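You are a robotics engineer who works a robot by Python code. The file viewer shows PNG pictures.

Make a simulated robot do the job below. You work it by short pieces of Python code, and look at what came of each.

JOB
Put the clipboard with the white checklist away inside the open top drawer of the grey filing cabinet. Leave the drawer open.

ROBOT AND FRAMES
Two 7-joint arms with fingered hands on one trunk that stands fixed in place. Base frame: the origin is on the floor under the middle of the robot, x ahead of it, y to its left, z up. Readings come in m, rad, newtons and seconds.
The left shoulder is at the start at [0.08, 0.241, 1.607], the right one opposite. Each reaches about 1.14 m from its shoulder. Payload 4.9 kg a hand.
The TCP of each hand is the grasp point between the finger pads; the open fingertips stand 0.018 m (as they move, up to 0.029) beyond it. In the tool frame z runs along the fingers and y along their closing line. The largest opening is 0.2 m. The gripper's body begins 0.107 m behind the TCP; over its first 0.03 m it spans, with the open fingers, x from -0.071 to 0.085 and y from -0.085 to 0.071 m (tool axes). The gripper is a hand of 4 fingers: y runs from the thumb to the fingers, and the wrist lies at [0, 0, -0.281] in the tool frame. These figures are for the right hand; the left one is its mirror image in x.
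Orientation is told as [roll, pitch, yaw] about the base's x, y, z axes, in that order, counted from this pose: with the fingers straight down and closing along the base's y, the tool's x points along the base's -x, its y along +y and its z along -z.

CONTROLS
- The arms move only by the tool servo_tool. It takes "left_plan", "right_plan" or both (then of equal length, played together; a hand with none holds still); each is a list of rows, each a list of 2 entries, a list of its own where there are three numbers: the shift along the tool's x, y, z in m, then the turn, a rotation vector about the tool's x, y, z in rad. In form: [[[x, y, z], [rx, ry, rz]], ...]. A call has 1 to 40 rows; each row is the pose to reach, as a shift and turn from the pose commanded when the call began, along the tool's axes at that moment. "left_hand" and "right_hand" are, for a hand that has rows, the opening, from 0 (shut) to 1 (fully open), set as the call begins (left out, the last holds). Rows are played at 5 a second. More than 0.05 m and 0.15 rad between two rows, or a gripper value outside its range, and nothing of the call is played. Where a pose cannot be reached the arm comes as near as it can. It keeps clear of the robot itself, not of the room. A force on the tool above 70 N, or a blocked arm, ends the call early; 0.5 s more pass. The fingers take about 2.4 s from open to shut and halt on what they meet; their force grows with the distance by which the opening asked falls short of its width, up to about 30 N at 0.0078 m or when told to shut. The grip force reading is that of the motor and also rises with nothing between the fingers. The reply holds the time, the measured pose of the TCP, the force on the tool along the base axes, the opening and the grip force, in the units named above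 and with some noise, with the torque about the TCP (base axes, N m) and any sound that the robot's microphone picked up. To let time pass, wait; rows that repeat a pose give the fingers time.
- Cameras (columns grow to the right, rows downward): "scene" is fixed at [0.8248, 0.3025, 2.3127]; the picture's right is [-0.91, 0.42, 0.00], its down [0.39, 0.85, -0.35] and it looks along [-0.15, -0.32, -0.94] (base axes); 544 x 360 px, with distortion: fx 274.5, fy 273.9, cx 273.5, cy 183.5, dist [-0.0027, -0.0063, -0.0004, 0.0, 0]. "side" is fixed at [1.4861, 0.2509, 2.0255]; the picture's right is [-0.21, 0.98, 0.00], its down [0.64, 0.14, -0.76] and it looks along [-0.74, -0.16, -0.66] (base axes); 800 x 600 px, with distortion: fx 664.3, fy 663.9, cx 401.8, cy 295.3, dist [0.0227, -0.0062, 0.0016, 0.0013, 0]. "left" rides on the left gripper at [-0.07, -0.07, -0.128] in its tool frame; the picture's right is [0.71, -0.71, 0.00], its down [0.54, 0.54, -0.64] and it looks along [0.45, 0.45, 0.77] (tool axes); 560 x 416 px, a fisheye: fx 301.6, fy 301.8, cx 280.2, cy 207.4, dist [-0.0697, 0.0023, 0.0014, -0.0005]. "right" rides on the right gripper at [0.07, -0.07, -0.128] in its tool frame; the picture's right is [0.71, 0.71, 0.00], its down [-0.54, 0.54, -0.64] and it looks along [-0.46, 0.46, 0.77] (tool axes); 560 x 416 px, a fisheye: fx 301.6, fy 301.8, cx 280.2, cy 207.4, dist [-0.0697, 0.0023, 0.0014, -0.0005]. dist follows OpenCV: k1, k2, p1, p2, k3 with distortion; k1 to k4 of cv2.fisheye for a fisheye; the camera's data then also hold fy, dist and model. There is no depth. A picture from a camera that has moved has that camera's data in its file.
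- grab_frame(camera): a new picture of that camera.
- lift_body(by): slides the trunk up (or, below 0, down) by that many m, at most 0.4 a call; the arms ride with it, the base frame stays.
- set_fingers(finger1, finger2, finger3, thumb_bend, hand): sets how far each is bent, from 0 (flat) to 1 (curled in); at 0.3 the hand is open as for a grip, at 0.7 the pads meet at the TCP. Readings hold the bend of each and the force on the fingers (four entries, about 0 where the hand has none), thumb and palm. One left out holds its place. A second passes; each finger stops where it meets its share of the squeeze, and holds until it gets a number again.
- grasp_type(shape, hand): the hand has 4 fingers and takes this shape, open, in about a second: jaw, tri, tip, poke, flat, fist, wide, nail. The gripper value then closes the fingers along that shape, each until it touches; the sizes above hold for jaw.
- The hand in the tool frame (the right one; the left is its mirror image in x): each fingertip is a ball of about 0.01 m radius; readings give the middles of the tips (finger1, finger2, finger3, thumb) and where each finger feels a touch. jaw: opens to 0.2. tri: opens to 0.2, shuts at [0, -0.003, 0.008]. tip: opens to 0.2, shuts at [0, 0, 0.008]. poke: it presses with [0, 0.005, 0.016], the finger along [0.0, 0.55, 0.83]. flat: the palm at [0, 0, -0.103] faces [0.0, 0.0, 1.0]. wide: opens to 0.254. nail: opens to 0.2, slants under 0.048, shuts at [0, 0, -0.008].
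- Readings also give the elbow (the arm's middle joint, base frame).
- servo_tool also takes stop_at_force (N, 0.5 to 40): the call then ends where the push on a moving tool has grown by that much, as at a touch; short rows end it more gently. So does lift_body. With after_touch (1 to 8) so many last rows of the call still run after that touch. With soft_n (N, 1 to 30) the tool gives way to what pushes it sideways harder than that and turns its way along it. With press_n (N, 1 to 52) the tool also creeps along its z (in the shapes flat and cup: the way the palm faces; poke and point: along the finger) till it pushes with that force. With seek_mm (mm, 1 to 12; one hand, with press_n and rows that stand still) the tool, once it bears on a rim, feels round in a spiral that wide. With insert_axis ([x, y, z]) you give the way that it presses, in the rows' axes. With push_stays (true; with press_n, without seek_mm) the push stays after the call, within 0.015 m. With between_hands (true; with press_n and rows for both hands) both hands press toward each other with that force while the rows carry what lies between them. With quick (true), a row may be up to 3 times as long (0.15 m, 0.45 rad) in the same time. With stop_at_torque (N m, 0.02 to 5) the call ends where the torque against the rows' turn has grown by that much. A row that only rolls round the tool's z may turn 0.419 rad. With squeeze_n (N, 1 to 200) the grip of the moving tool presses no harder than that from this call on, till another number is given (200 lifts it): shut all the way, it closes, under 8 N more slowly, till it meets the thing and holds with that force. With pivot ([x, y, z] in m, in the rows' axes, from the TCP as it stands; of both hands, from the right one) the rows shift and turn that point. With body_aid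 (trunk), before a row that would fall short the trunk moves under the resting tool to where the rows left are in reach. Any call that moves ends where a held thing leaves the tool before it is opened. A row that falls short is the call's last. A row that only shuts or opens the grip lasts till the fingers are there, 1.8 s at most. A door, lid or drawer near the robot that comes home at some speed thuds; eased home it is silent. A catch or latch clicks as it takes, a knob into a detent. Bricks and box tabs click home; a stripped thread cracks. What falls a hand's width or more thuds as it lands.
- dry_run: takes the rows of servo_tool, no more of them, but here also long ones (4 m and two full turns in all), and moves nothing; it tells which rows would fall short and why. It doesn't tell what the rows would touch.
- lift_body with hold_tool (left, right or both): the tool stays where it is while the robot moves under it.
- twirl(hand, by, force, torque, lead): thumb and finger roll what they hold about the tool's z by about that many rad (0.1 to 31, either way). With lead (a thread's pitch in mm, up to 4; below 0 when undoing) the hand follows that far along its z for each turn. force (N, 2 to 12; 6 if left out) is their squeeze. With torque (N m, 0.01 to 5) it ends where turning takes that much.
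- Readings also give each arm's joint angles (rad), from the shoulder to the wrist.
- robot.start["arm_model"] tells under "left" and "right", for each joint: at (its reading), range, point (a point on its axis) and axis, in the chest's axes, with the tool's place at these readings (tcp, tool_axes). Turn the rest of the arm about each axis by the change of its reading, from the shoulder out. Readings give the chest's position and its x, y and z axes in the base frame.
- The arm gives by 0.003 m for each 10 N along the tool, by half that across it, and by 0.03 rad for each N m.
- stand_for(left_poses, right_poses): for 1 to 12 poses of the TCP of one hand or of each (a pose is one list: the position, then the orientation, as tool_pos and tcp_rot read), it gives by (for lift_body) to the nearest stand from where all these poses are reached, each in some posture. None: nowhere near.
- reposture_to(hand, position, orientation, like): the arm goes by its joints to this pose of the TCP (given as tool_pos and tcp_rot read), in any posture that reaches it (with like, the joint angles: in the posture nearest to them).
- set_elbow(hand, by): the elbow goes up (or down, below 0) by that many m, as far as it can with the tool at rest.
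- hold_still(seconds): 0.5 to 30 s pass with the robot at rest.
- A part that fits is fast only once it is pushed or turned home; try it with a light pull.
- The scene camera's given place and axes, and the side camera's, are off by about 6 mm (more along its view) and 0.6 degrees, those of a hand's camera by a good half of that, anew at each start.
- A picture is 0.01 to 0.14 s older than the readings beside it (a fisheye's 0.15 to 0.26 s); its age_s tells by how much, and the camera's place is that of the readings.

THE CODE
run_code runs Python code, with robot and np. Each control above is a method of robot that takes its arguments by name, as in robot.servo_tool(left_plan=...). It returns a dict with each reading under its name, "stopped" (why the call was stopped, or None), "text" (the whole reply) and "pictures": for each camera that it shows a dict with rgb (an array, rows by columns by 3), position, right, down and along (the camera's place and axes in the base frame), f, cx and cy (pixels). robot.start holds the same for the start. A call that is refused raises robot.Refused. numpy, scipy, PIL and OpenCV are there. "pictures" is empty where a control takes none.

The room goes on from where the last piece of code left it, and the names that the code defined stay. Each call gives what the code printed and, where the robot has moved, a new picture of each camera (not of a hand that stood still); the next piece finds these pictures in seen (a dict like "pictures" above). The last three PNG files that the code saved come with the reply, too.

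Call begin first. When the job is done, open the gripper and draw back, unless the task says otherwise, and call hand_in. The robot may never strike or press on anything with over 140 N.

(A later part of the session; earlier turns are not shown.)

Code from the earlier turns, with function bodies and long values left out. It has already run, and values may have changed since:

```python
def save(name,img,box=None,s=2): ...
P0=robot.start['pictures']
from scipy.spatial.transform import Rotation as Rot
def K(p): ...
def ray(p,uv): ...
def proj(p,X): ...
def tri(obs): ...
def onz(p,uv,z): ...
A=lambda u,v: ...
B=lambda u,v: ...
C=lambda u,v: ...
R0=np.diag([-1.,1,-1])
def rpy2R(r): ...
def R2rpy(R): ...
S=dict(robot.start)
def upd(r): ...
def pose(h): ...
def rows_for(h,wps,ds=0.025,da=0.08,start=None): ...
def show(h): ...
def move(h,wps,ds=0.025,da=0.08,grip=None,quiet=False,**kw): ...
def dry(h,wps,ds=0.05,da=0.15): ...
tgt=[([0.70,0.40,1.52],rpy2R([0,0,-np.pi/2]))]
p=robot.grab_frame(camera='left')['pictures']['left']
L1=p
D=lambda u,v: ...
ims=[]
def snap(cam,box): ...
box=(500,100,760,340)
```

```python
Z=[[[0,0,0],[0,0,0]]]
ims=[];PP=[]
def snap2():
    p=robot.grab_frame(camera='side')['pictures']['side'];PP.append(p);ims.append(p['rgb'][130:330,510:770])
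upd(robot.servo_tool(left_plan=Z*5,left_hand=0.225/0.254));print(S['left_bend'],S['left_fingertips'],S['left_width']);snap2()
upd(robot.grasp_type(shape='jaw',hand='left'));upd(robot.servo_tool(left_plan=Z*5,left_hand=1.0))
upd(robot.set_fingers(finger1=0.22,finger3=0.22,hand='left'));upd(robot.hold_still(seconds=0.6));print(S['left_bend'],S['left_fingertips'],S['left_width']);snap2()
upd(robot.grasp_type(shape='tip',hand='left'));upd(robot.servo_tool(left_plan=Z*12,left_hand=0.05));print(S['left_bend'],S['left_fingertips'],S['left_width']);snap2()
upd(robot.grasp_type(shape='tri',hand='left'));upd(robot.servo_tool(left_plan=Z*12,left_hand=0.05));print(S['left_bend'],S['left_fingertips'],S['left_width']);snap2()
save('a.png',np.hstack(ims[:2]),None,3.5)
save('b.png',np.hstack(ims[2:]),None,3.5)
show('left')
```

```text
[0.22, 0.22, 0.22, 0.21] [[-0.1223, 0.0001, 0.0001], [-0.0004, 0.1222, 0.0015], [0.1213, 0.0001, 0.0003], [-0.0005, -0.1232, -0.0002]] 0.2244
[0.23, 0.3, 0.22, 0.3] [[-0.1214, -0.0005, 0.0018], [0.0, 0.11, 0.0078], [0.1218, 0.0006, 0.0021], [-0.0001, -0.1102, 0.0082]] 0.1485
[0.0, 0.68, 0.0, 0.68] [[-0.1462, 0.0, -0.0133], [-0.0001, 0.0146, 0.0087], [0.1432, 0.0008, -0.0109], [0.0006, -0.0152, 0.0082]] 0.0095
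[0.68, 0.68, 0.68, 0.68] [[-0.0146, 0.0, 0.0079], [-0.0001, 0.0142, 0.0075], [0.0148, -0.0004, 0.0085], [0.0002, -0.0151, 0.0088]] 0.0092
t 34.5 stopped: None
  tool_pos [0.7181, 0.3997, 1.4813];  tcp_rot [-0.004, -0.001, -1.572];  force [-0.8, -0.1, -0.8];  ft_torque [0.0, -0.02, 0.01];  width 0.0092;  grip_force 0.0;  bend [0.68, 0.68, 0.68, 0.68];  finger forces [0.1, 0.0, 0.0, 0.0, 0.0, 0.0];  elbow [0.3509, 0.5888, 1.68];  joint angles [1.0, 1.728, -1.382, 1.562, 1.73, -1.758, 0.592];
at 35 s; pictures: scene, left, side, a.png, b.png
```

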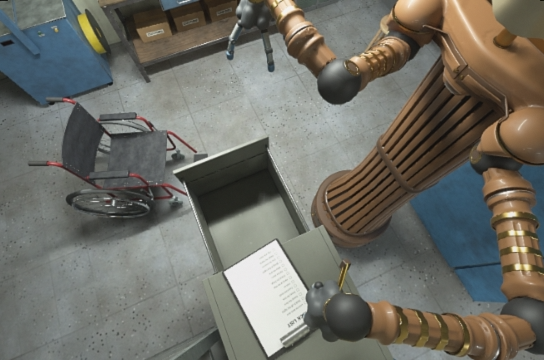

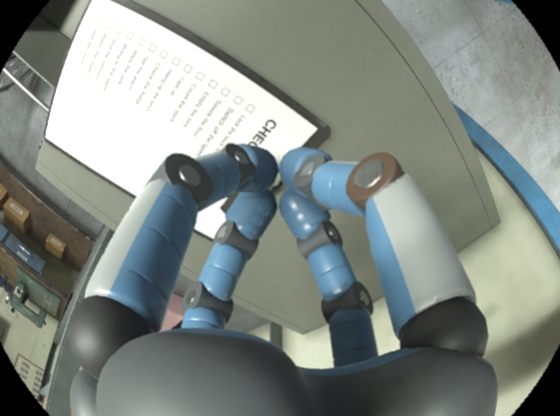

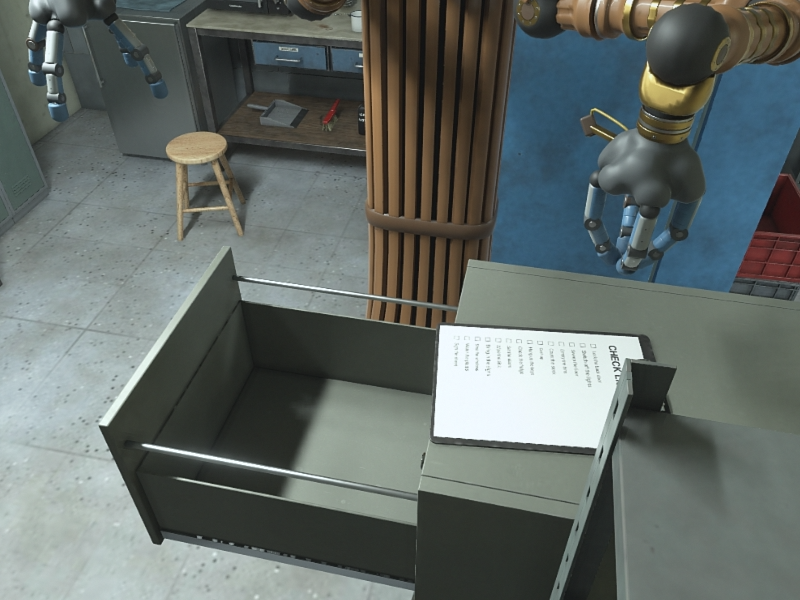

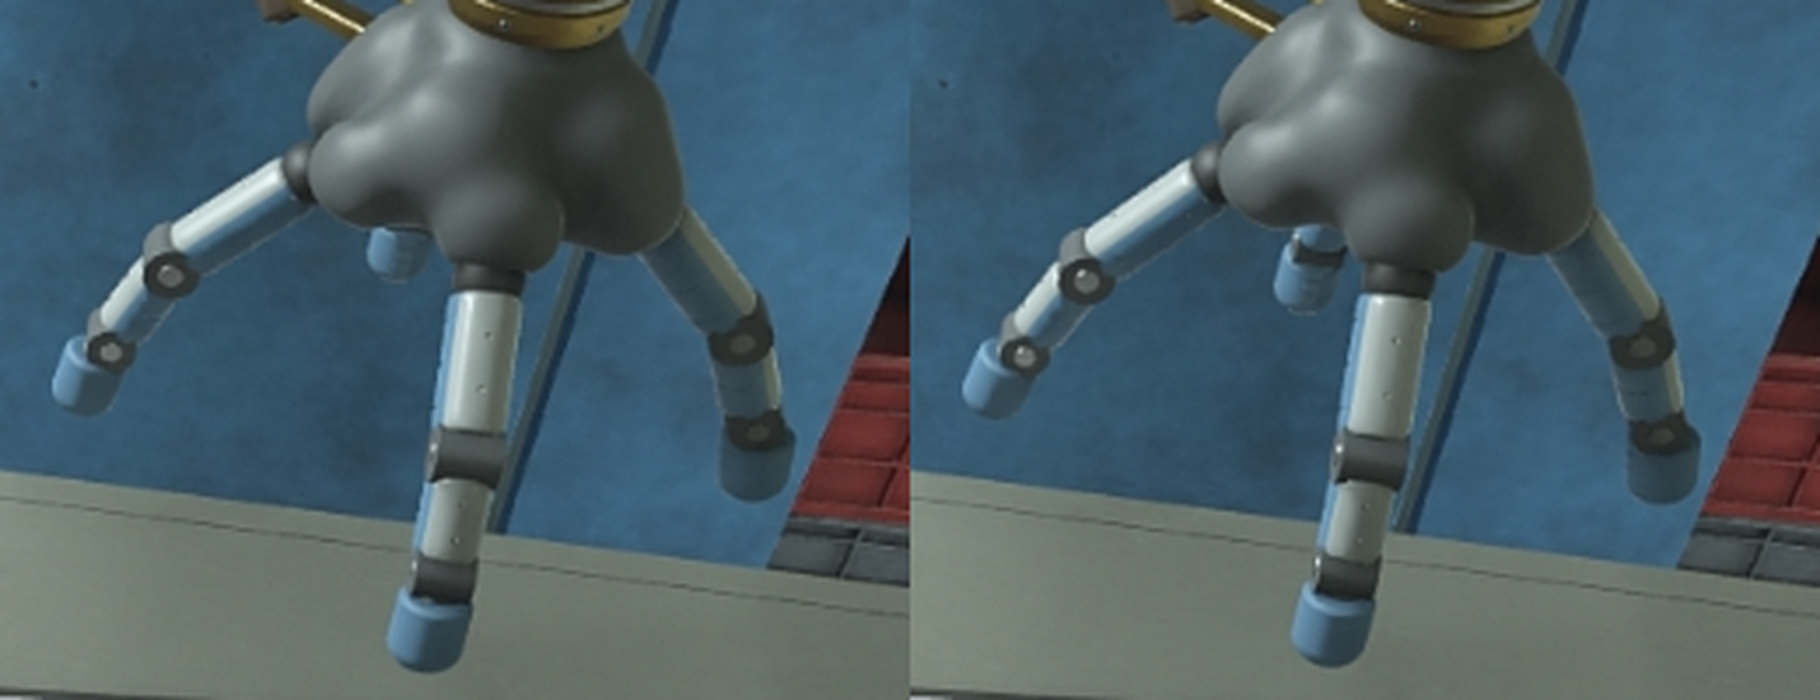

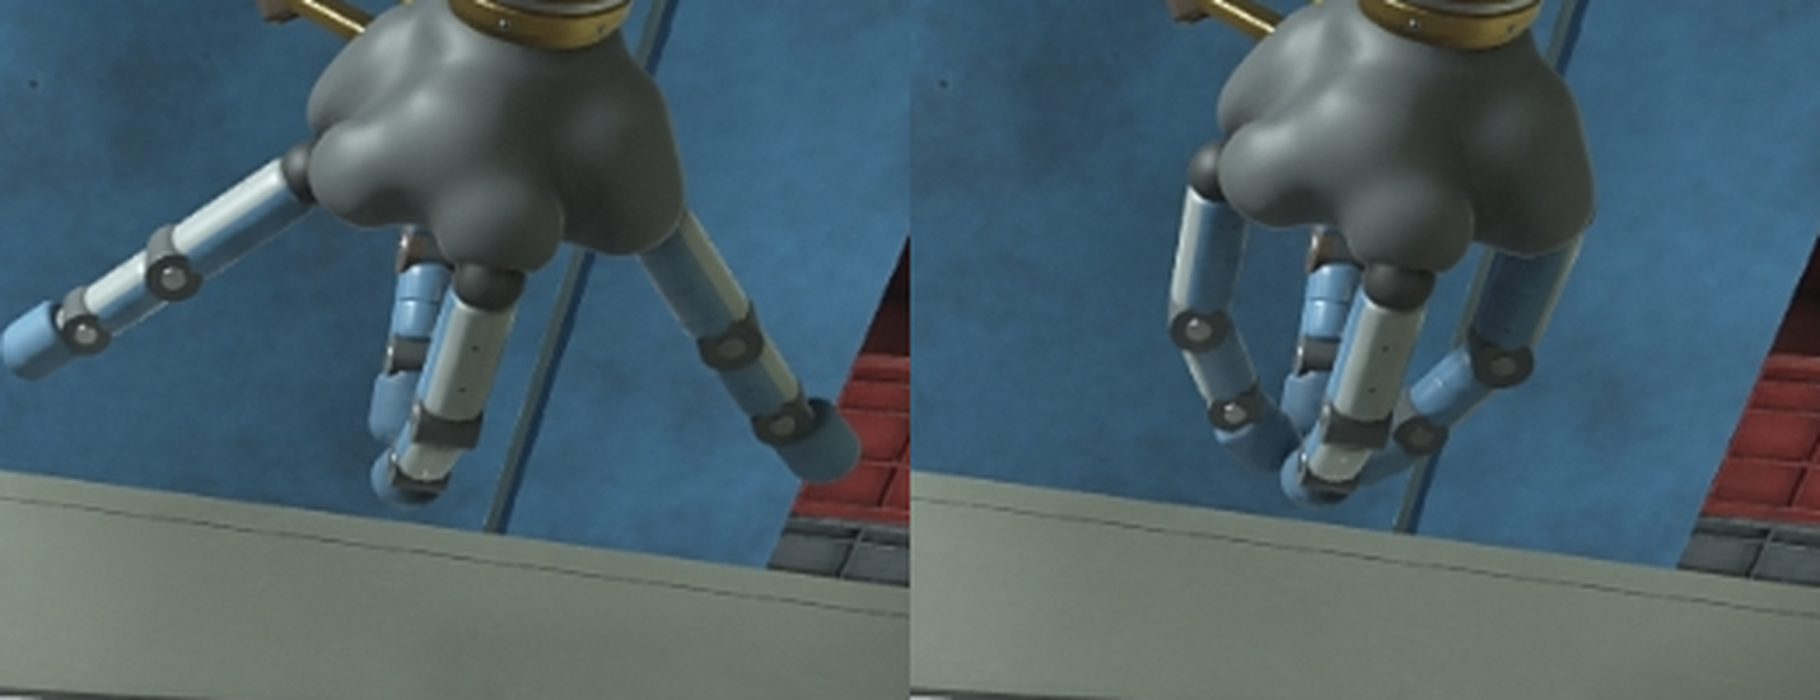

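```python
upd(robot.grasp_type(shape='jaw',hand='left'))
a=np.radians(6.5); ax=np.array([-np.sin(a),np.cos(a),0]); ctr=np.array([0.836,0.320,0])
pp=ctr+ax*0.055
RL=rpy2R([0,0,np.radians(-135+6.5)])
r=move('left',[([pp[0],pp[1],1.42],RL),([pp[0],pp[1],1.365],RL)],ds=0.025,da=0.1,grip=0.5)
print(S['left_fingertips'])
r=move('left',[([pp[0],pp[1],1.33],RL)],ds=0.002,stop_at_force=2.5)
print(r['text'])
```

```text
t 38.1 stopped: None
  tool_pos [0.8296, 0.3736, 1.3646];  tcp_rot [0.002, 0.004, -2.244];  force [-0.1, 0.6, 0.7];  ft_torque [0.01, 0.0, 0.03];  width 0.0987;  grip_force 0.0;  bend [0.51, 0.51, 0.51, 0.5];  finger forces [0.0, 0.1, 0.0, 0.0, 0.0, 0.0];  elbow [0.4308, 0.5206, 1.6208];  joint angles [0.757, 1.602, -1.504, 1.218, 1.573, -1.639, -0.211];
  >> ["left joints allow a turn about the tool's z of: [2.618, -3.142]"]
[[-0.0573, 0.0002, 0.0076], [0.0002, 0.0576, 0.0081], [0.0582, 0.0002, 0.0066], [0.0005, -0.0588, 0.0076]]
t 41.4 stopped: stopped in row 14 (left hand): the force on the tool changed by as much as was asked; the commanded pose now lies on the row's line, as far along as the tool got
  tool_pos [0.8304, 0.374, 1.3433];  tcp_rot [0.002, 0.002, -2.244];  force [0.3, -0.2, 1.2];  ft_torque [-0.01, 0.0, -0.01];  width 0.1008;  grip_force 0.1;  bend [0.5, 0.5, 0.5, 0.5];  finger forces [1.1, 0.0, 0.5, 0.0, 0.0, 0.0];  elbow [0.4334, 0.5172, 1.6082];  joint angles [0.757, 1.571, -1.51, 1.216, 1.546, -1.621, -0.215];
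  >> ["left joints allow a turn about the tool's z of: [2.618, -3.142]", "stopped in row 14 (left hand): the force on the tool changed by as much as was asked; the commanded pose now lies on the row's line, as far along as the tool got"]
time: 41.4
left_tool_pos: [0.8304, 0.374, 1.3433]
left_tcp_rot: [0.002, 0.002, -2.244]
left_force: [0.3, -0.2, 1.2]
left_ft_torque: [-0.01, 0.0, -0.01]
left_width: 0.1008
left_grip_force: 0.1
left_shape: jaw
left_bend: [0.5, 0.5, 0.5, 0.5]
left_finger forces: [1.1, 0.0, 0.5, 0.0, 0.0, 0.0]
left_fingertips: [[-0.0603, 0.0003, 0.0078], [0.0005, 0.0599, 0.0075], [0.0595, 0.0, 0.0083], [-0.0007, -0.0592, 0.0078]]
left_touch: [[-0.0602, -0.0008, 0.0193], -, [0.0601, -0.0006, 0.02], -]
left_joint angles: [0.757, 1.571, -1.51, 1.216, 1.546, -1.621, -0.215]
left_elbow: [0.4334, 0.5172, 1.6082]
right_tool_pos: [0.5312, -0.4764, 1.5634]
right_tcp_rot: [-0.002, 0.003, 0.0]
right_force: [0.1, -0.1, 0.7]
right_ft_torque: [0.0, 0.0, -0.04]
right_width: 0.1999
right_grip_force: 0.0
right_shape: jaw
right_bend: [0.3, 0.3, 0.3, 0.3]
right_finger forces: [0.0, 0.1, 0.1, 0.0, 0.0, 0.0]
right_fingertips: [[0.1091, 0.0008, 0.0073], [0.0, 0.1087, 0.0075], [-0.1089, 0.0004, 0.0076], [0.0, -0.1097, 0.0077]]
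right_joint angles: [-0.503, 1.913, 1.255, 1.936, 1.138, 1.724, 0.049]
right_elbow: [0.4625, -0.0726, 1.7637]
left joints allow a turn about the tool's z of: [2.618, -3.142]
trunk travel left (down, up): [-0.622, 0.218]
chest position: [0.009, 0.0015, 1.6034]
chest axes: [[1.0, 0.0, -0.0053], [0.0, 1.0, -0.0011], [0.0053, 0.0011, 1.0]]
stopped in row 14 (left hand): the force on the tool changed by as much as was asked; the commanded pose now lies on the row's line, as far along as the tool got
at 41 s; pictures: scene, left, side
```

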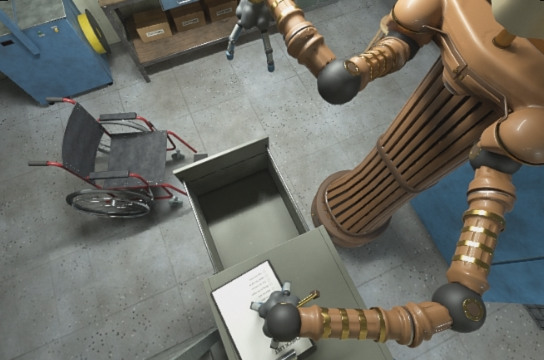

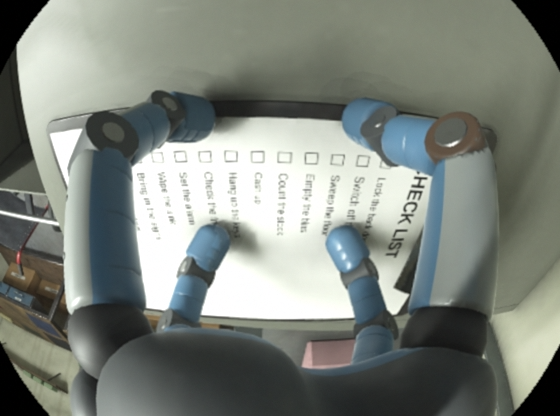

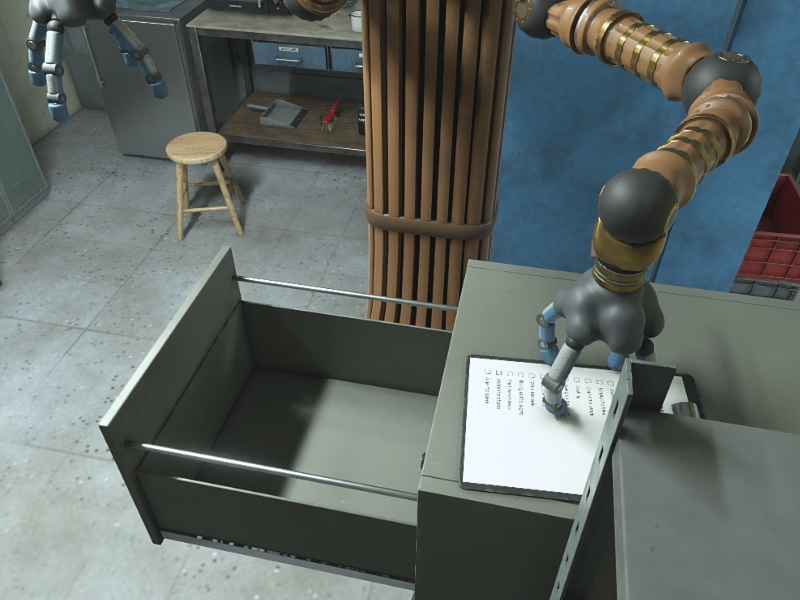

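```python
p,R=pose('left')
r=move('left',[(p+[0,0,0.05],R)],ds=0.015)
F={c:robot.grab_frame(camera=c)['pictures'][c] for c in ['side','scene','left']}
save('a.png',F['scene']['rgb'],(150,120,400,360),4)
save('b.png',F['side']['rgb'],(380,240,720,520),3)
save('c.png',F['left']['rgb'],None,2)
```

```text
t 42.6 stopped: None
  tool_pos [0.8314, 0.3735, 1.3947];  tcp_rot [0.004, 0.002, -2.244];  force [0.8, 0.2, -0.3];  ft_torque [0.0, -0.01, 0.0];  width 0.1008;  grip_force 0.0;  bend [0.5, 0.5, 0.5, 0.5];  finger forces [0.0, 0.0, 0.1, 0.1, 0.0, 0.0];  elbow [0.4348, 0.5127, 1.6284];  joint angles [0.749, 1.618, -1.457, 1.201, 1.569, -1.686, -0.22];
  >> ["left joints allow a turn about the tool's z of: [2.618, -3.142]"]
at 43 s; pictures: scene, left, side, a.png, b.png, c.png
```

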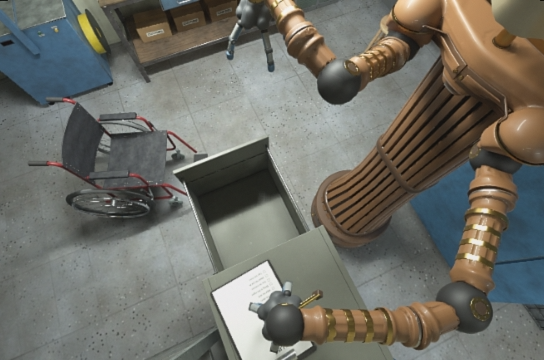

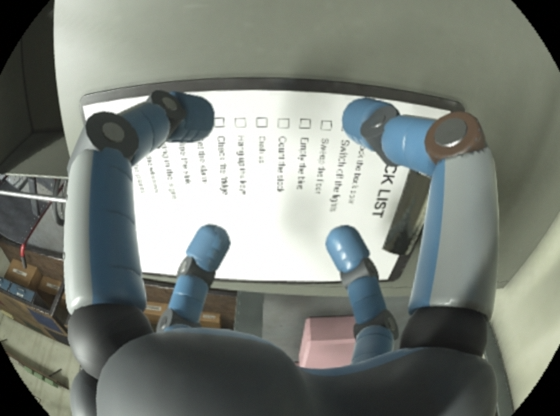

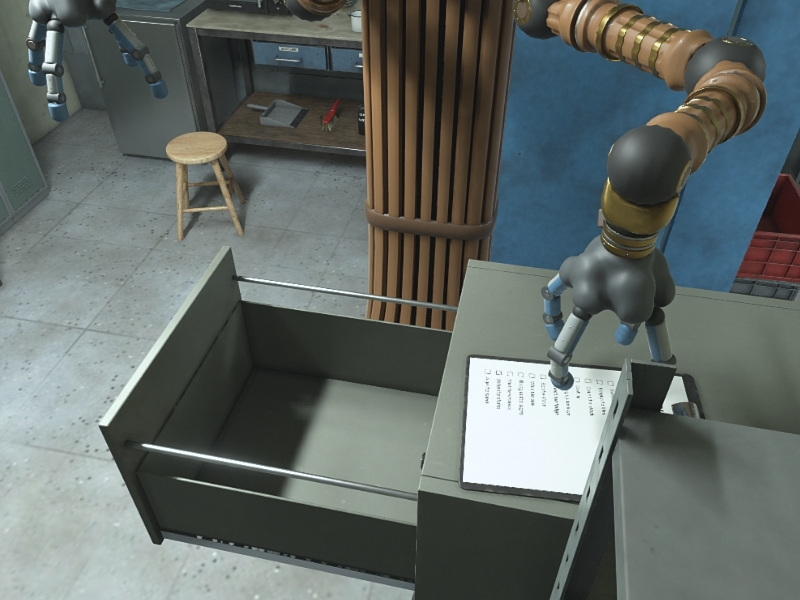

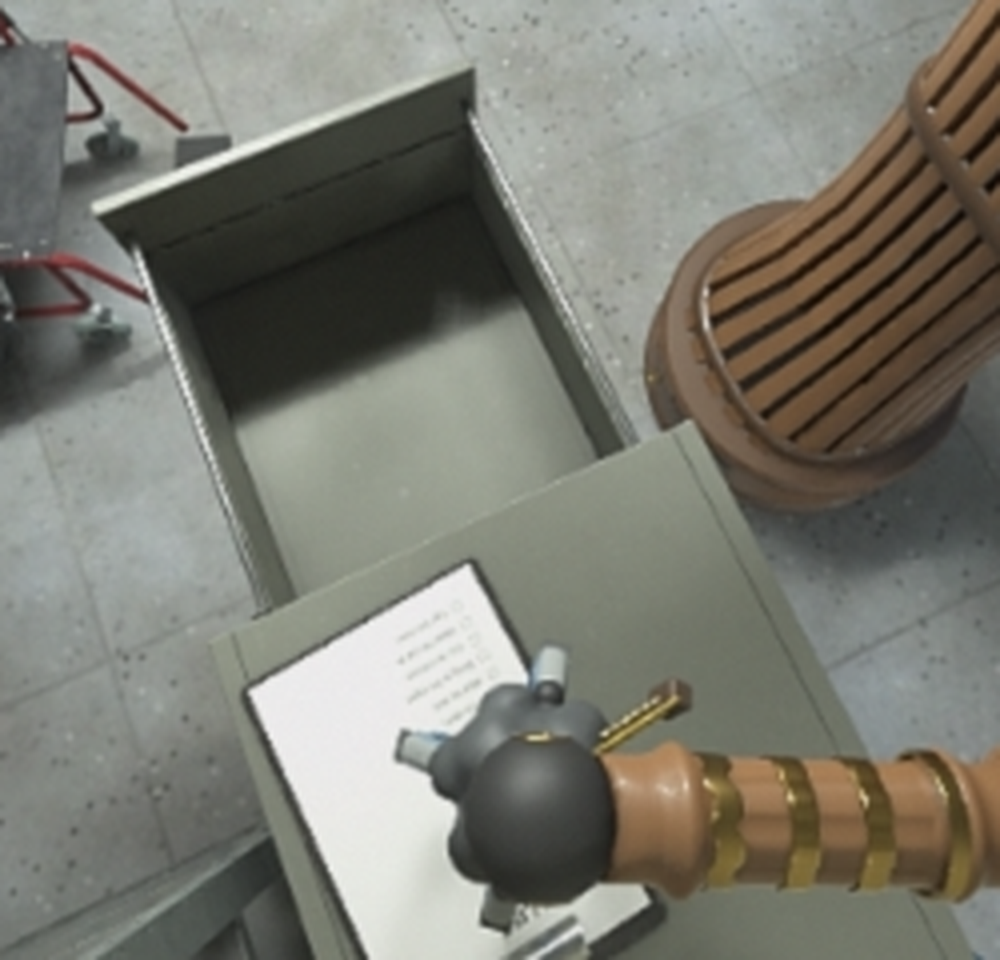

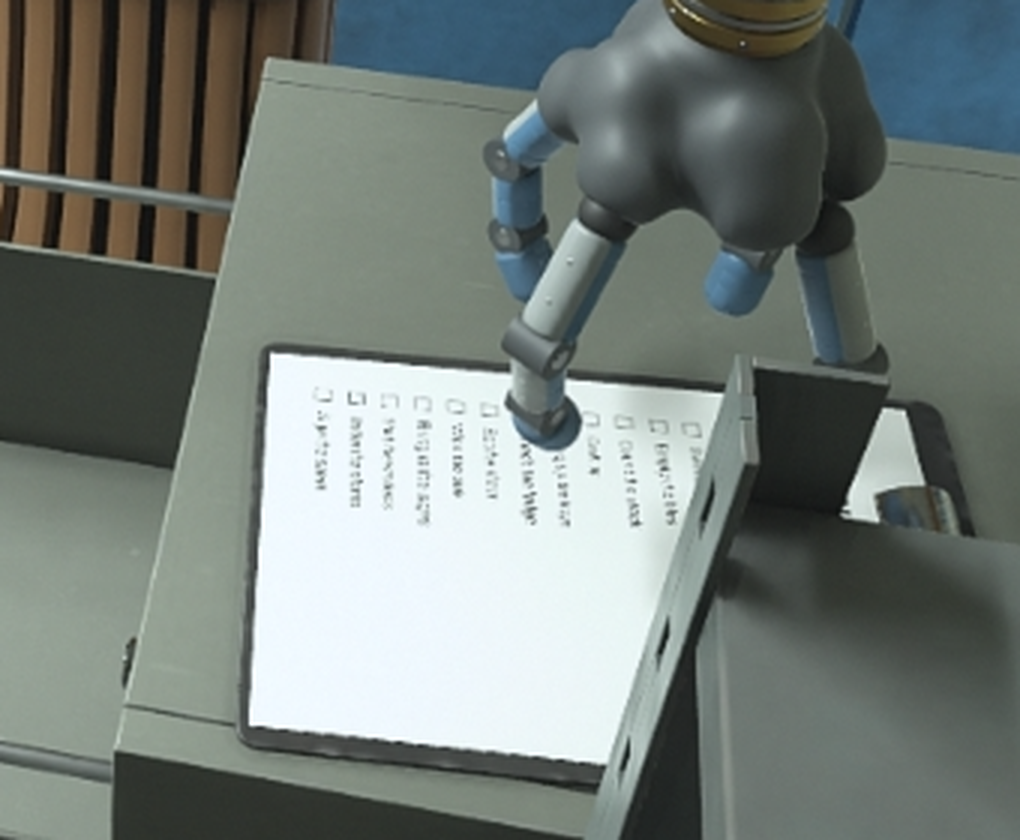

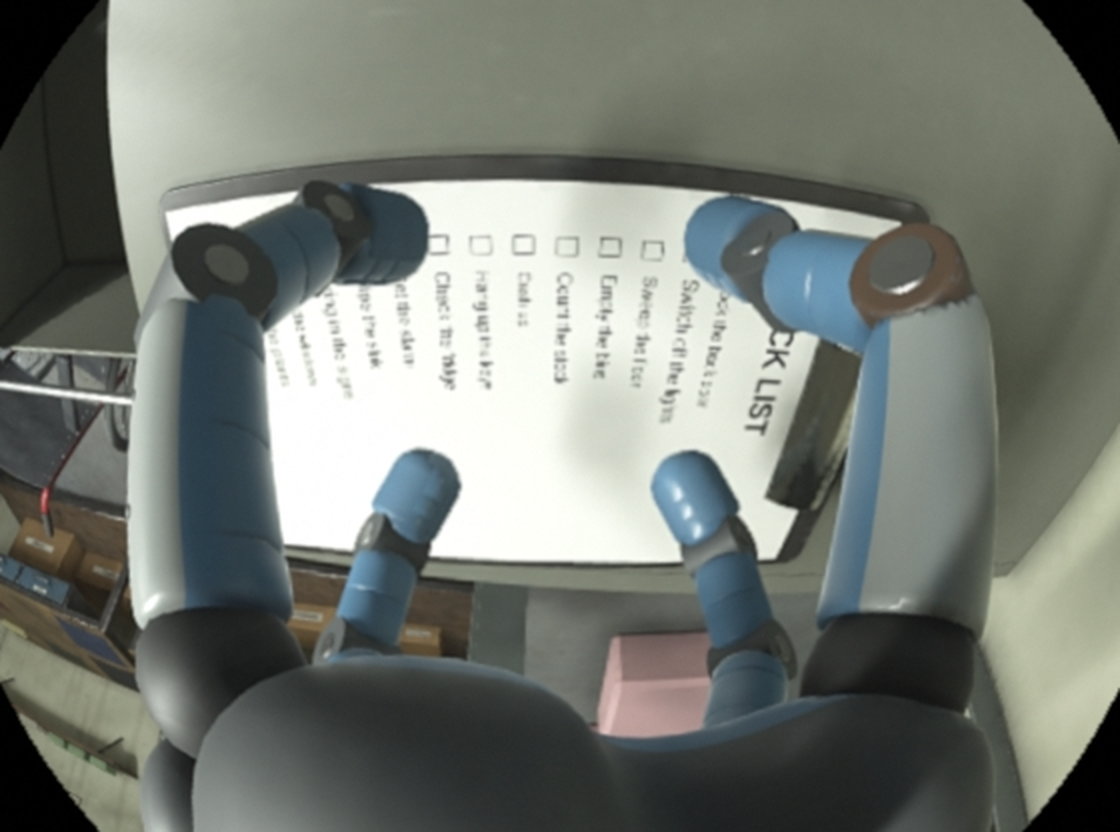

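```python
zt=1.3235
for n,obs in dict(p1=[(F['scene'],A(469,564)),(F['side'],B(270,352)),(F['left'],D(166,211))],
                  p2=[(F['scene'],A(249,693)),(F['side'],B(250,726))],
                  p3=[(F['scene'],A(649,900)),(F['side'],B(907,408))],
                  p4=[(F['left'],D(776,559))]).items():
    print(n,[onz(p,uv,zt) for p,uv in obs], tri(obs)[0] if len(obs)>1 else '')
print('edge left cam',[onz(F['left'],D(*uv),1.319) for uv in [(107,20),(108,120),(120,220),(135,310)]])
print('edge scene',[onz(F['scene'],A(*uv),1.319) for uv in [(692,420),(450,530),(212,641)]])
print('edge side',[onz(F['side'],B(*uv),1.319) for uv in [(268,58),(190,445),(115,750)]])
def Rgrip(tilt,yaw=np.pi/2): return Rot.from_rotvec([-tilt,0,0]).as_matrix()@rpy2R([0,0,yaw])
RG=Rgrip(np.radians(17)); print(RG)
print(robot.stand_for(right_poses=[[0.80,0.16,1.315,*R2rpy(RG)],[0.80,0.16,1.40,*R2rpy(RG)],[0.80,-0.10,1.36,*R2rpy(RG)],[0.80,-0.10,1.0,*R2rpy(RG)]])['text'])
```

```text
p1 [array([0.8093, 0.2136, 1.3235]), array([0.8082, 0.208 , 1.3235]), array([0.8085, 0.2082, 1.3235])] [0.8088 0.2104 1.3245]
p2 [array([1.0198, 0.2312, 1.3235]), array([1.0174, 0.2274, 1.3235])] [1.0193 0.2294 1.326 ]
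p3 [array([0.7872, 0.5078, 1.3235]), array([0.7815, 0.5046, 1.3235])] [0.7871 0.5046 1.3292]
p4 [array([0.997 , 0.5213, 1.3235])] 
edge left cam [array([0.7152, 0.1757, 1.319 ]), array([0.7631, 0.1749, 1.319 ]), array([0.8122, 0.1745, 1.319 ]), array([0.8603, 0.1713, 1.319 ])]
edge scene [array([0.5711, 0.1831, 1.319 ]), array([0.8124, 0.1795, 1.319 ]), array([1.0349, 0.1786, 1.319 ])]
edge side [array([0.5714, 0.1758, 1.319 ]), array([0.8709, 0.1791, 1.319 ]), array([1.0369, 0.1755, 1.319 ])]
[[-0.     -1.      0.    ]
 [-0.9563  0.     -0.2924]
 [ 0.2924 -0.     -0.9563]]
by: None
at 43 s; pictures: scene, side
```

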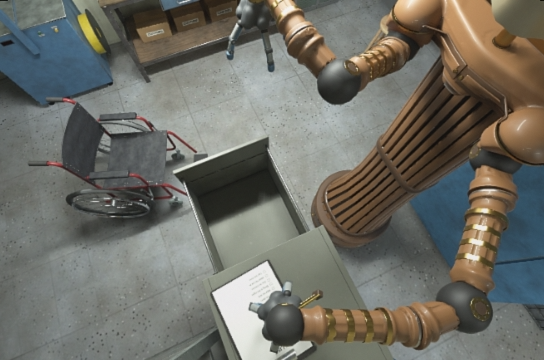

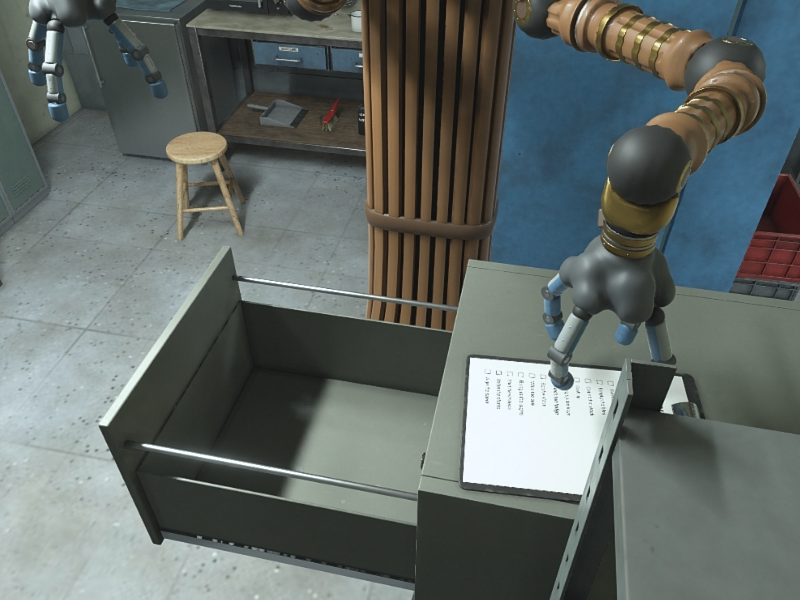

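```python
RG=Rgrip(np.radians(17),-np.pi/2); print(RG)
for pl in ([[0.80,0.16,1.315],[0.80,0.16,1.40],[0.80,-0.10,1.36]],[[0.80,-0.10,1.0]],[[0.80,0.16,1.315],[0.80,0.16,1.40],[0.80,-0.10,1.36],[0.80,-0.10,1.0]]):
    print(robot.stand_for(left_poses=[[*q,*R2rpy(RG)] for q in pl])['text'])
dry('left',[([0.80,0.16,1.40],RG),([0.80,0.16,1.315],RG),([0.80,0.16,1.36],RG),([0.80,-0.10,1.36],RG),([0.80,-0.10,1.0],RG)])
```

```text
[[-0.      1.      0.    ]
 [ 0.9563  0.     -0.2924]
 [-0.2924 -0.     -0.9563]]
by: 0.0
by: -0.3
by: -0.1
every row is in reach
left fingertips at the last pose, as now bent (base frame): [[0.799, -0.159, 1.009], [0.859, -0.101, 0.991], [0.799, -0.044, 0.974], [0.739, -0.101, 0.992]]
at 43 s; pictures: scene, side
```

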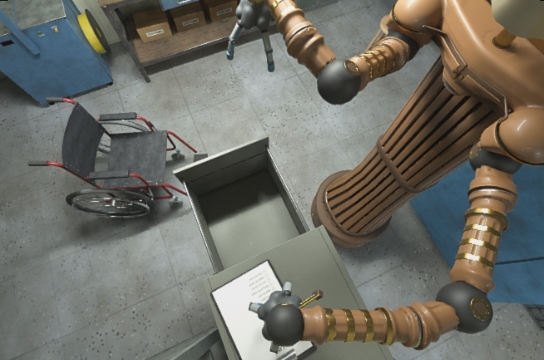

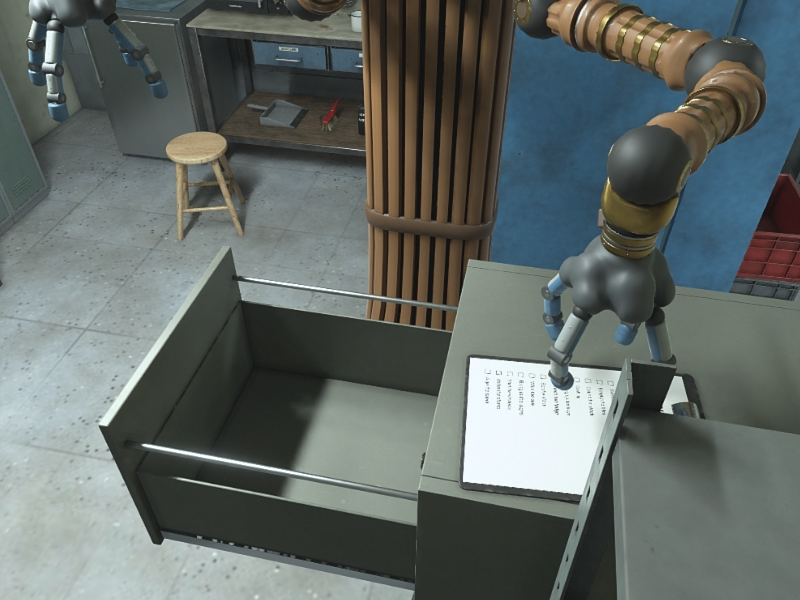

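```python
a=np.radians(4.9); ax=np.array([-np.sin(a),np.cos(a),0]); ay=np.array([np.cos(a),np.sin(a),0]); ne=np.array([0.914,0.216,0])
pp=ne+ax*0.215-ay*0.025
RL=rpy2R([0,0,np.radians(-135+4.9)])
r=move('left',[([pp[0],pp[1],1.385],RL),([pp[0],pp[1],1.355],RL)],ds=0.015,da=0.1)
r=move('left',[([pp[0],pp[1],1.335],RL)],ds=0.002,stop_at_force=2.5)
q=robot.grab_frame(camera='side')['pictures']['side']; save('a.png',q['rgb'],(380,240,720,520),2)
r=upd(robot.servo_tool(left_plan=Z*5,press_n=8)); show('left')
p,R=pose('left')
r=move('left',[([0.795-0.025,0.14+0.215,p[2]],rpy2R([0,0,np.radians(-135)]))],ds=0.006,press_n=8)
```

```text
t 44.8 stopped: None
  tool_pos [0.87, 0.4296, 1.3535];  tcp_rot [-0.003, -0.008, -2.262];  force [0.3, -0.7, 0.5];  ft_torque [-0.01, -0.02, -0.01];  width 0.1008;  grip_force 0.0;  bend [0.5, 0.5, 0.5, 0.5];  finger forces [0.0, 0.0, 0.0, 0.0, 0.1, 0.0];  elbow [0.4546, 0.4909, 1.6138];  joint angles [0.682, 1.583, -1.497, 0.935, 1.539, -1.637, -0.44];
  >> ["left joints allow a turn about the tool's z of: [2.443, -3.491]"]
t 46.8 stopped: stopped in row 8 (left hand): the force on the tool changed by as much as was asked; the commanded pose now lies on the row's line, as far along as the tool got
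  tool_pos [0.8706, 0.4288, 1.3443];  tcp_rot [-0.004, 0.002, -2.272];  force [-0.3, 1.0, 1.6];  ft_torque [-0.01, -0.01, -0.04];  width 0.1008;  grip_force 0.0;  bend [0.5, 0.5, 0.5, 0.5];  finger forces [0.4, 0.7, 0.5, 0.0, 0.1, 0.0];  elbow [0.4535, 0.4898, 1.6077];  joint angles [0.681, 1.571, -1.499, 0.939, 1.524, -1.627, -0.445];
  >> ["left joints allow a turn about the tool's z of: [2.443, -3.491]", "stopped in row 8 (left hand): the force on the tool changed by as much as was asked; the commanded pose now lies on the row's line, as far along as the tool got"]
t 48.1 stopped: None
  tool_pos [0.8708, 0.428, 1.3436];  tcp_rot [0.004, -0.001, -2.272];  force [-0.5, 0.2, 6.6];  ft_torque [-0.14, -0.19, -0.03];  width 0.1005;  grip_force 0.1;  bend [0.5, 0.5, 0.5, 0.5];  finger forces [1.4, 4.4, 1.5, 0.0, 0.1, 0.1];  elbow [0.4517, 0.4891, 1.6051];  joint angles [0.682, 1.567, -1.494, 0.939, 1.522, -1.623, -0.447];
t 52.8 stopped: None
  tool_pos [0.7704, 0.3569, 1.3443];  tcp_rot [0.007, 0.015, -2.354];  force [3.3, 0.7, 9.4];  ft_torque [-0.16, -0.44, 0.1];  width 0.1005;  grip_force 0.0;  bend [0.5, 0.5, 0.49, 0.5];  finger forces [0.0, 7.6, 2.3, 0.0, 0.0, 0.1];  elbow [0.3979, 0.5551, 1.5874];  joint angles [0.871, 1.522, -1.461, 1.492, 1.496, -1.663, -0.169];
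  >> ["left joints allow a turn about the tool's z of: [2.793, -3.142]"]
at 53 s; pictures: scene, left, side, a.png
```

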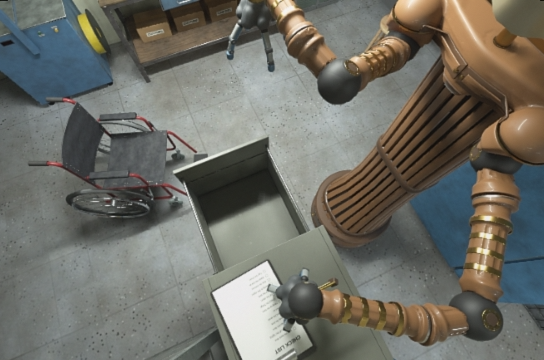

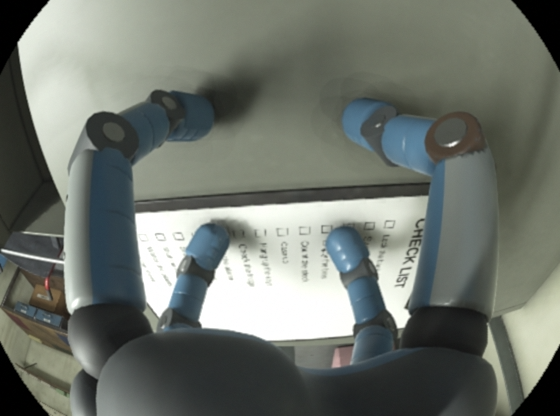

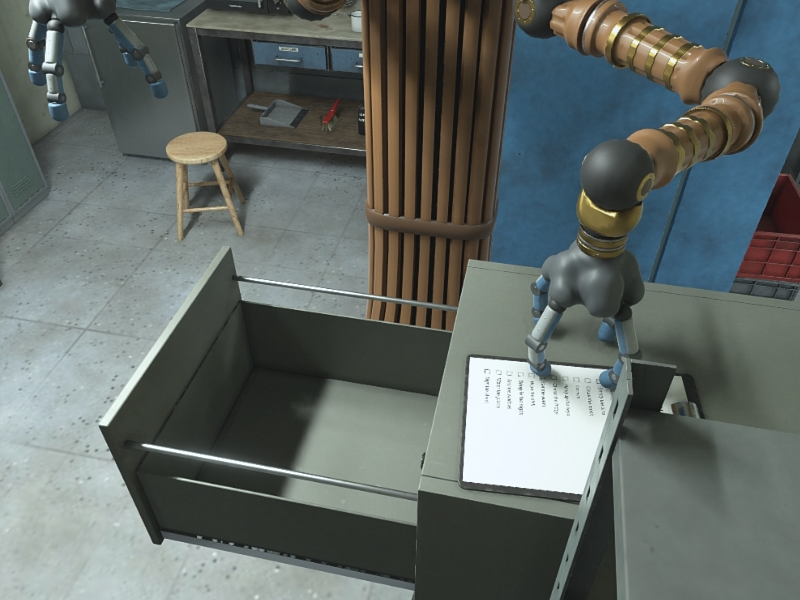

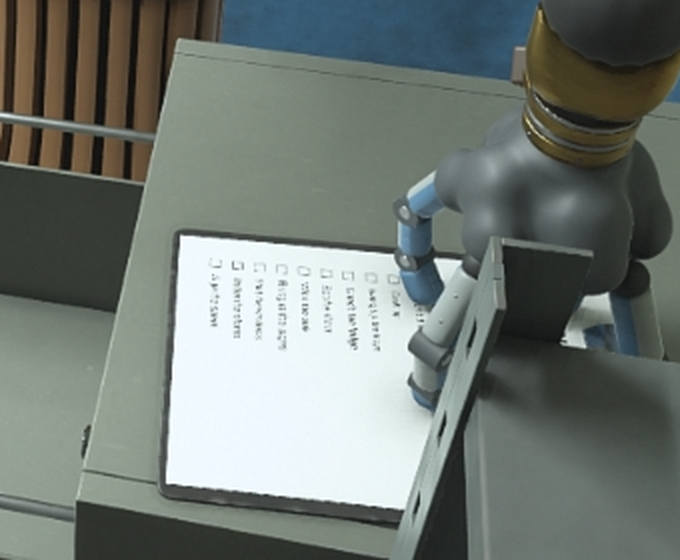

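```python
p,R=pose('left')
r=move('left',[(p+[0,0,0.05],R)],ds=0.015,quiet=True)
upd(robot.grasp_type(shape='wide',hand='left'))
pp=ne+ax*0.165-ay*0.004
r=move('left',[([pp[0],pp[1],1.385],RL),([pp[0],pp[1],1.35],RL)],ds=0.02,da=0.1,grip=0.94)
print(S['left_fingertips'])
r=move('left',[([pp[0],pp[1],1.318],RL)],ds=0.002,stop_at_force=2.5)
print(S.get('left_touch'))
r=upd(robot.servo_tool(left_plan=Z*5,press_n=8)); show('left')
q=robot.grab_frame(camera='side')['pictures']['side']; save('a.png',q['rgb'],(380,240,720,520),2)
p,R=pose('left')
r=move('left',[(p+[-0.024,-0.016,0],R)],ds=0.004,press_n=8)
print(S.get('left_touch'))
```

```text
t 58.1 stopped: None
  tool_pos [0.8966, 0.3802, 1.3489];  tcp_rot [0.004, -0.002, -2.272];  force [-0.1, -0.8, 0.0];  ft_torque [0.03, -0.04, 0.0];  width 0.2376;  grip_force 0.1;  bend [0.17, 0.17, 0.18, 0.0];  finger forces [0.0, 0.1, 0.0, 0.0, 0.0, 0.1];  elbow [0.4789, 0.4462, 1.6043];  joint angles [0.565, 1.536, -1.419, 0.836, 1.443, -1.653, -0.44];
  >> ["left joints allow a turn about the tool's z of: [2.443, -3.491]"]
[[-0.1286, -0.0004, -0.0036], [0.0006, 0.1282, -0.0049], [0.1291, 0.0, -0.0035], [0.0002, -0.1289, -0.0045]]
t 61.4 stopped: stopped in row 14 (left hand): the force on the tool changed by as much as was asked; the commanded pose now lies on the row's line, as far along as the tool got
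  tool_pos [0.8957, 0.3805, 1.3279];  tcp_rot [0.002, 0.0, -2.272];  force [0.6, -0.2, 0.5];  ft_torque [0.04, 0.03, 0.0];  width 0.2393;  grip_force 0.0;  bend [0.17, 0.17, 0.17, 0.0];  finger forces [0.2, 0.0, 0.5, 0.0, 0.0, 0.0];  elbow [0.4774, 0.4498, 1.5946];  joint angles [0.571, 1.513, -1.442, 0.845, 1.44, -1.621, -0.436];
  >> ["left joints allow a turn about the tool's z of: [2.443, -3.491]", "stopped in row 14 (left hand): the force on the tool changed by as much as was asked; the commanded pose now lies on the row's line, as far along as the tool got"]
[None, None, [0.1294, 0.0003, 0.0035], None]
t 62.9 stopped: None
  tool_pos [0.8967, 0.3804, 1.3275];  tcp_rot [0.002, 0.0, -2.272];  force [-2.0, 2.4, 8.2];  ft_torque [0.01, 0.02, 0.02];  width 0.2397;  grip_force 0.0;  bend [0.17, 0.17, 0.17, 0.0];  finger forces [2.4, 2.1, 2.2, 0.1, 2.4, 0.0];  elbow [0.4792, 0.4474, 1.5936];  joint angles [0.565, 1.51, -1.44, 0.833, 1.436, -1.621, -0.442];
t 65.0 stopped: None
  tool_pos [0.8715, 0.3625, 1.33];  tcp_rot [0.0, 0.0, -2.263];  force [0.5, 0.2, 11.1];  ft_torque [-0.07, 0.04, 0.06];  width 0.2383;  grip_force 3.6;  bend [0.21, 0.21, 0.21, 0.0];  finger forces [3.7, 2.3, 3.3, 0.0, 2.2, 0.0];  elbow [0.4631, 0.4716, 1.5895];  joint angles [0.634, 1.494, -1.431, 1.011, 1.429, -1.642, -0.326];
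  >> ["left joints allow a turn about the tool's z of: [2.618, -3.316]"]
[[-0.1238, -0.0002, 0.0061], [0.0, 0.1229, 0.0057], [0.1235, 0.0002, 0.0066], [0.0019, -0.1292, 0.0058]]
at 65 s; pictures: scene, left, side, a.png
```

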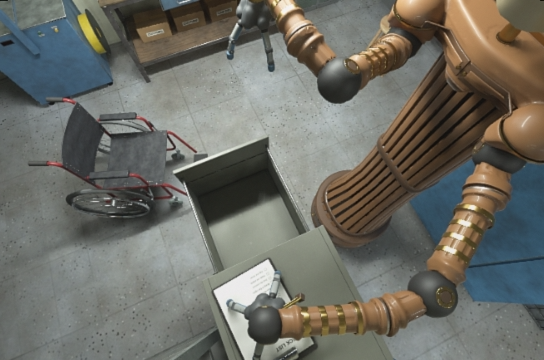

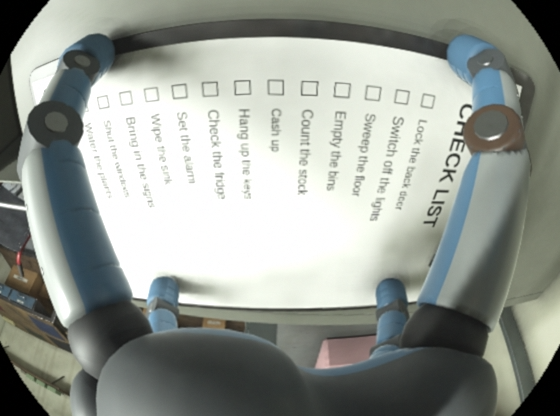

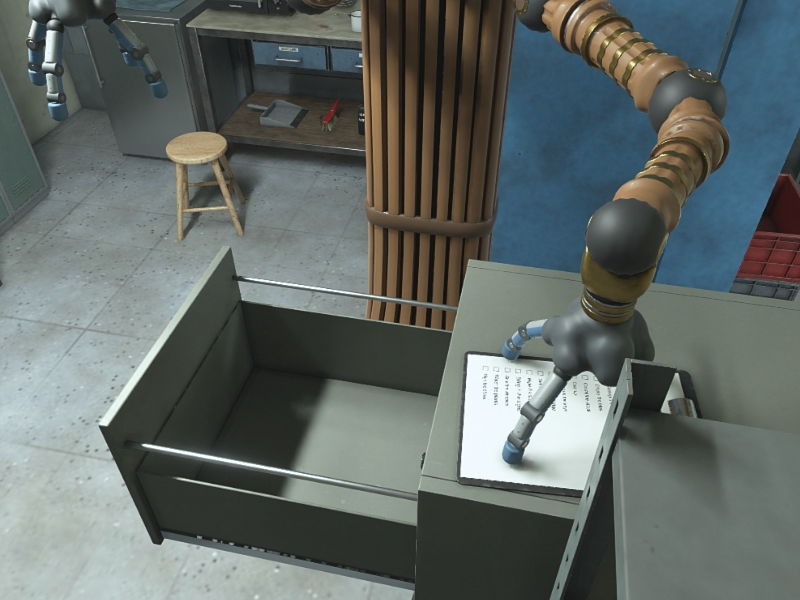

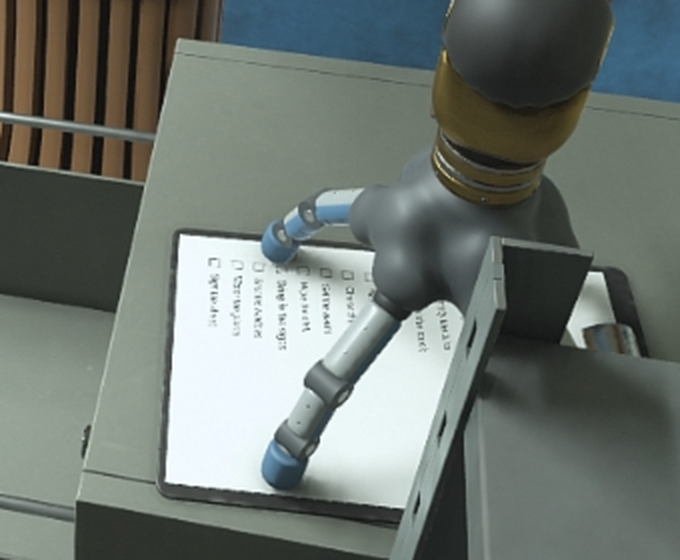

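```python
p,R=pose('left')
r=move('left',[(p+[0,0,0.05],R)],ds=0.015,quiet=True)
RC=rpy2R([0,0,np.radians(-90+4.9)])
pp=ne+[-0.005,-0.004,0]+ax*0.195
r=move('left',[([pp[0],pp[1],1.375],RC)],ds=0.02,da=0.08,grip=1.0)
upd(robot.set_fingers(finger1=1.0,hand='left'));upd(robot.hold_still(seconds=2));upd(robot.set_fingers(finger1=1.0,hand='left'))
print(S['left_bend'],S['left_fingertips'])
def look():
    global F
    F={c:robot.grab_frame(camera=c)['pictures'][c] for c in ['side','scene','left']}
    save('a.png',F['scene']['rgb'],(150,120,400,360),4)
    save('b.png',F['side']['rgb'],(380,240,720,520),3)
    save('c.png',F['left']['rgb'],None,2)
look()
```

```text
t 68.5 stopped: None
  tool_pos [0.8925, 0.4057, 1.3739];  tcp_rot [0.006, -0.004, -1.482];  force [-0.1, -0.4, -0.7];  ft_torque [0.01, 0.01, 0.0];  width 0.2531;  grip_force 0.0;  bend [0.11, 0.12, 0.1, 0.0];  finger forces [0.0, 0.0, 0.0, 0.0, 0.0, 0.0];  elbow [0.4734, 0.4574, 1.612];  joint angles [0.595, 1.532, -1.347, 0.84, 1.391, -1.7, 0.318];
  >> ["left joints allow a turn about the tool's z of: [3.142, -2.793]"]
[0.99, 0.12, 0.1, 0.0] [[0.0258, -0.0006, -0.0555], [-0.0003, 0.1359, -0.0082], [0.1376, 0.0, -0.0096], [0.0002, -0.1377, -0.0121]]
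at 73 s; pictures: scene, left, side, a.png, b.png, c.png
```

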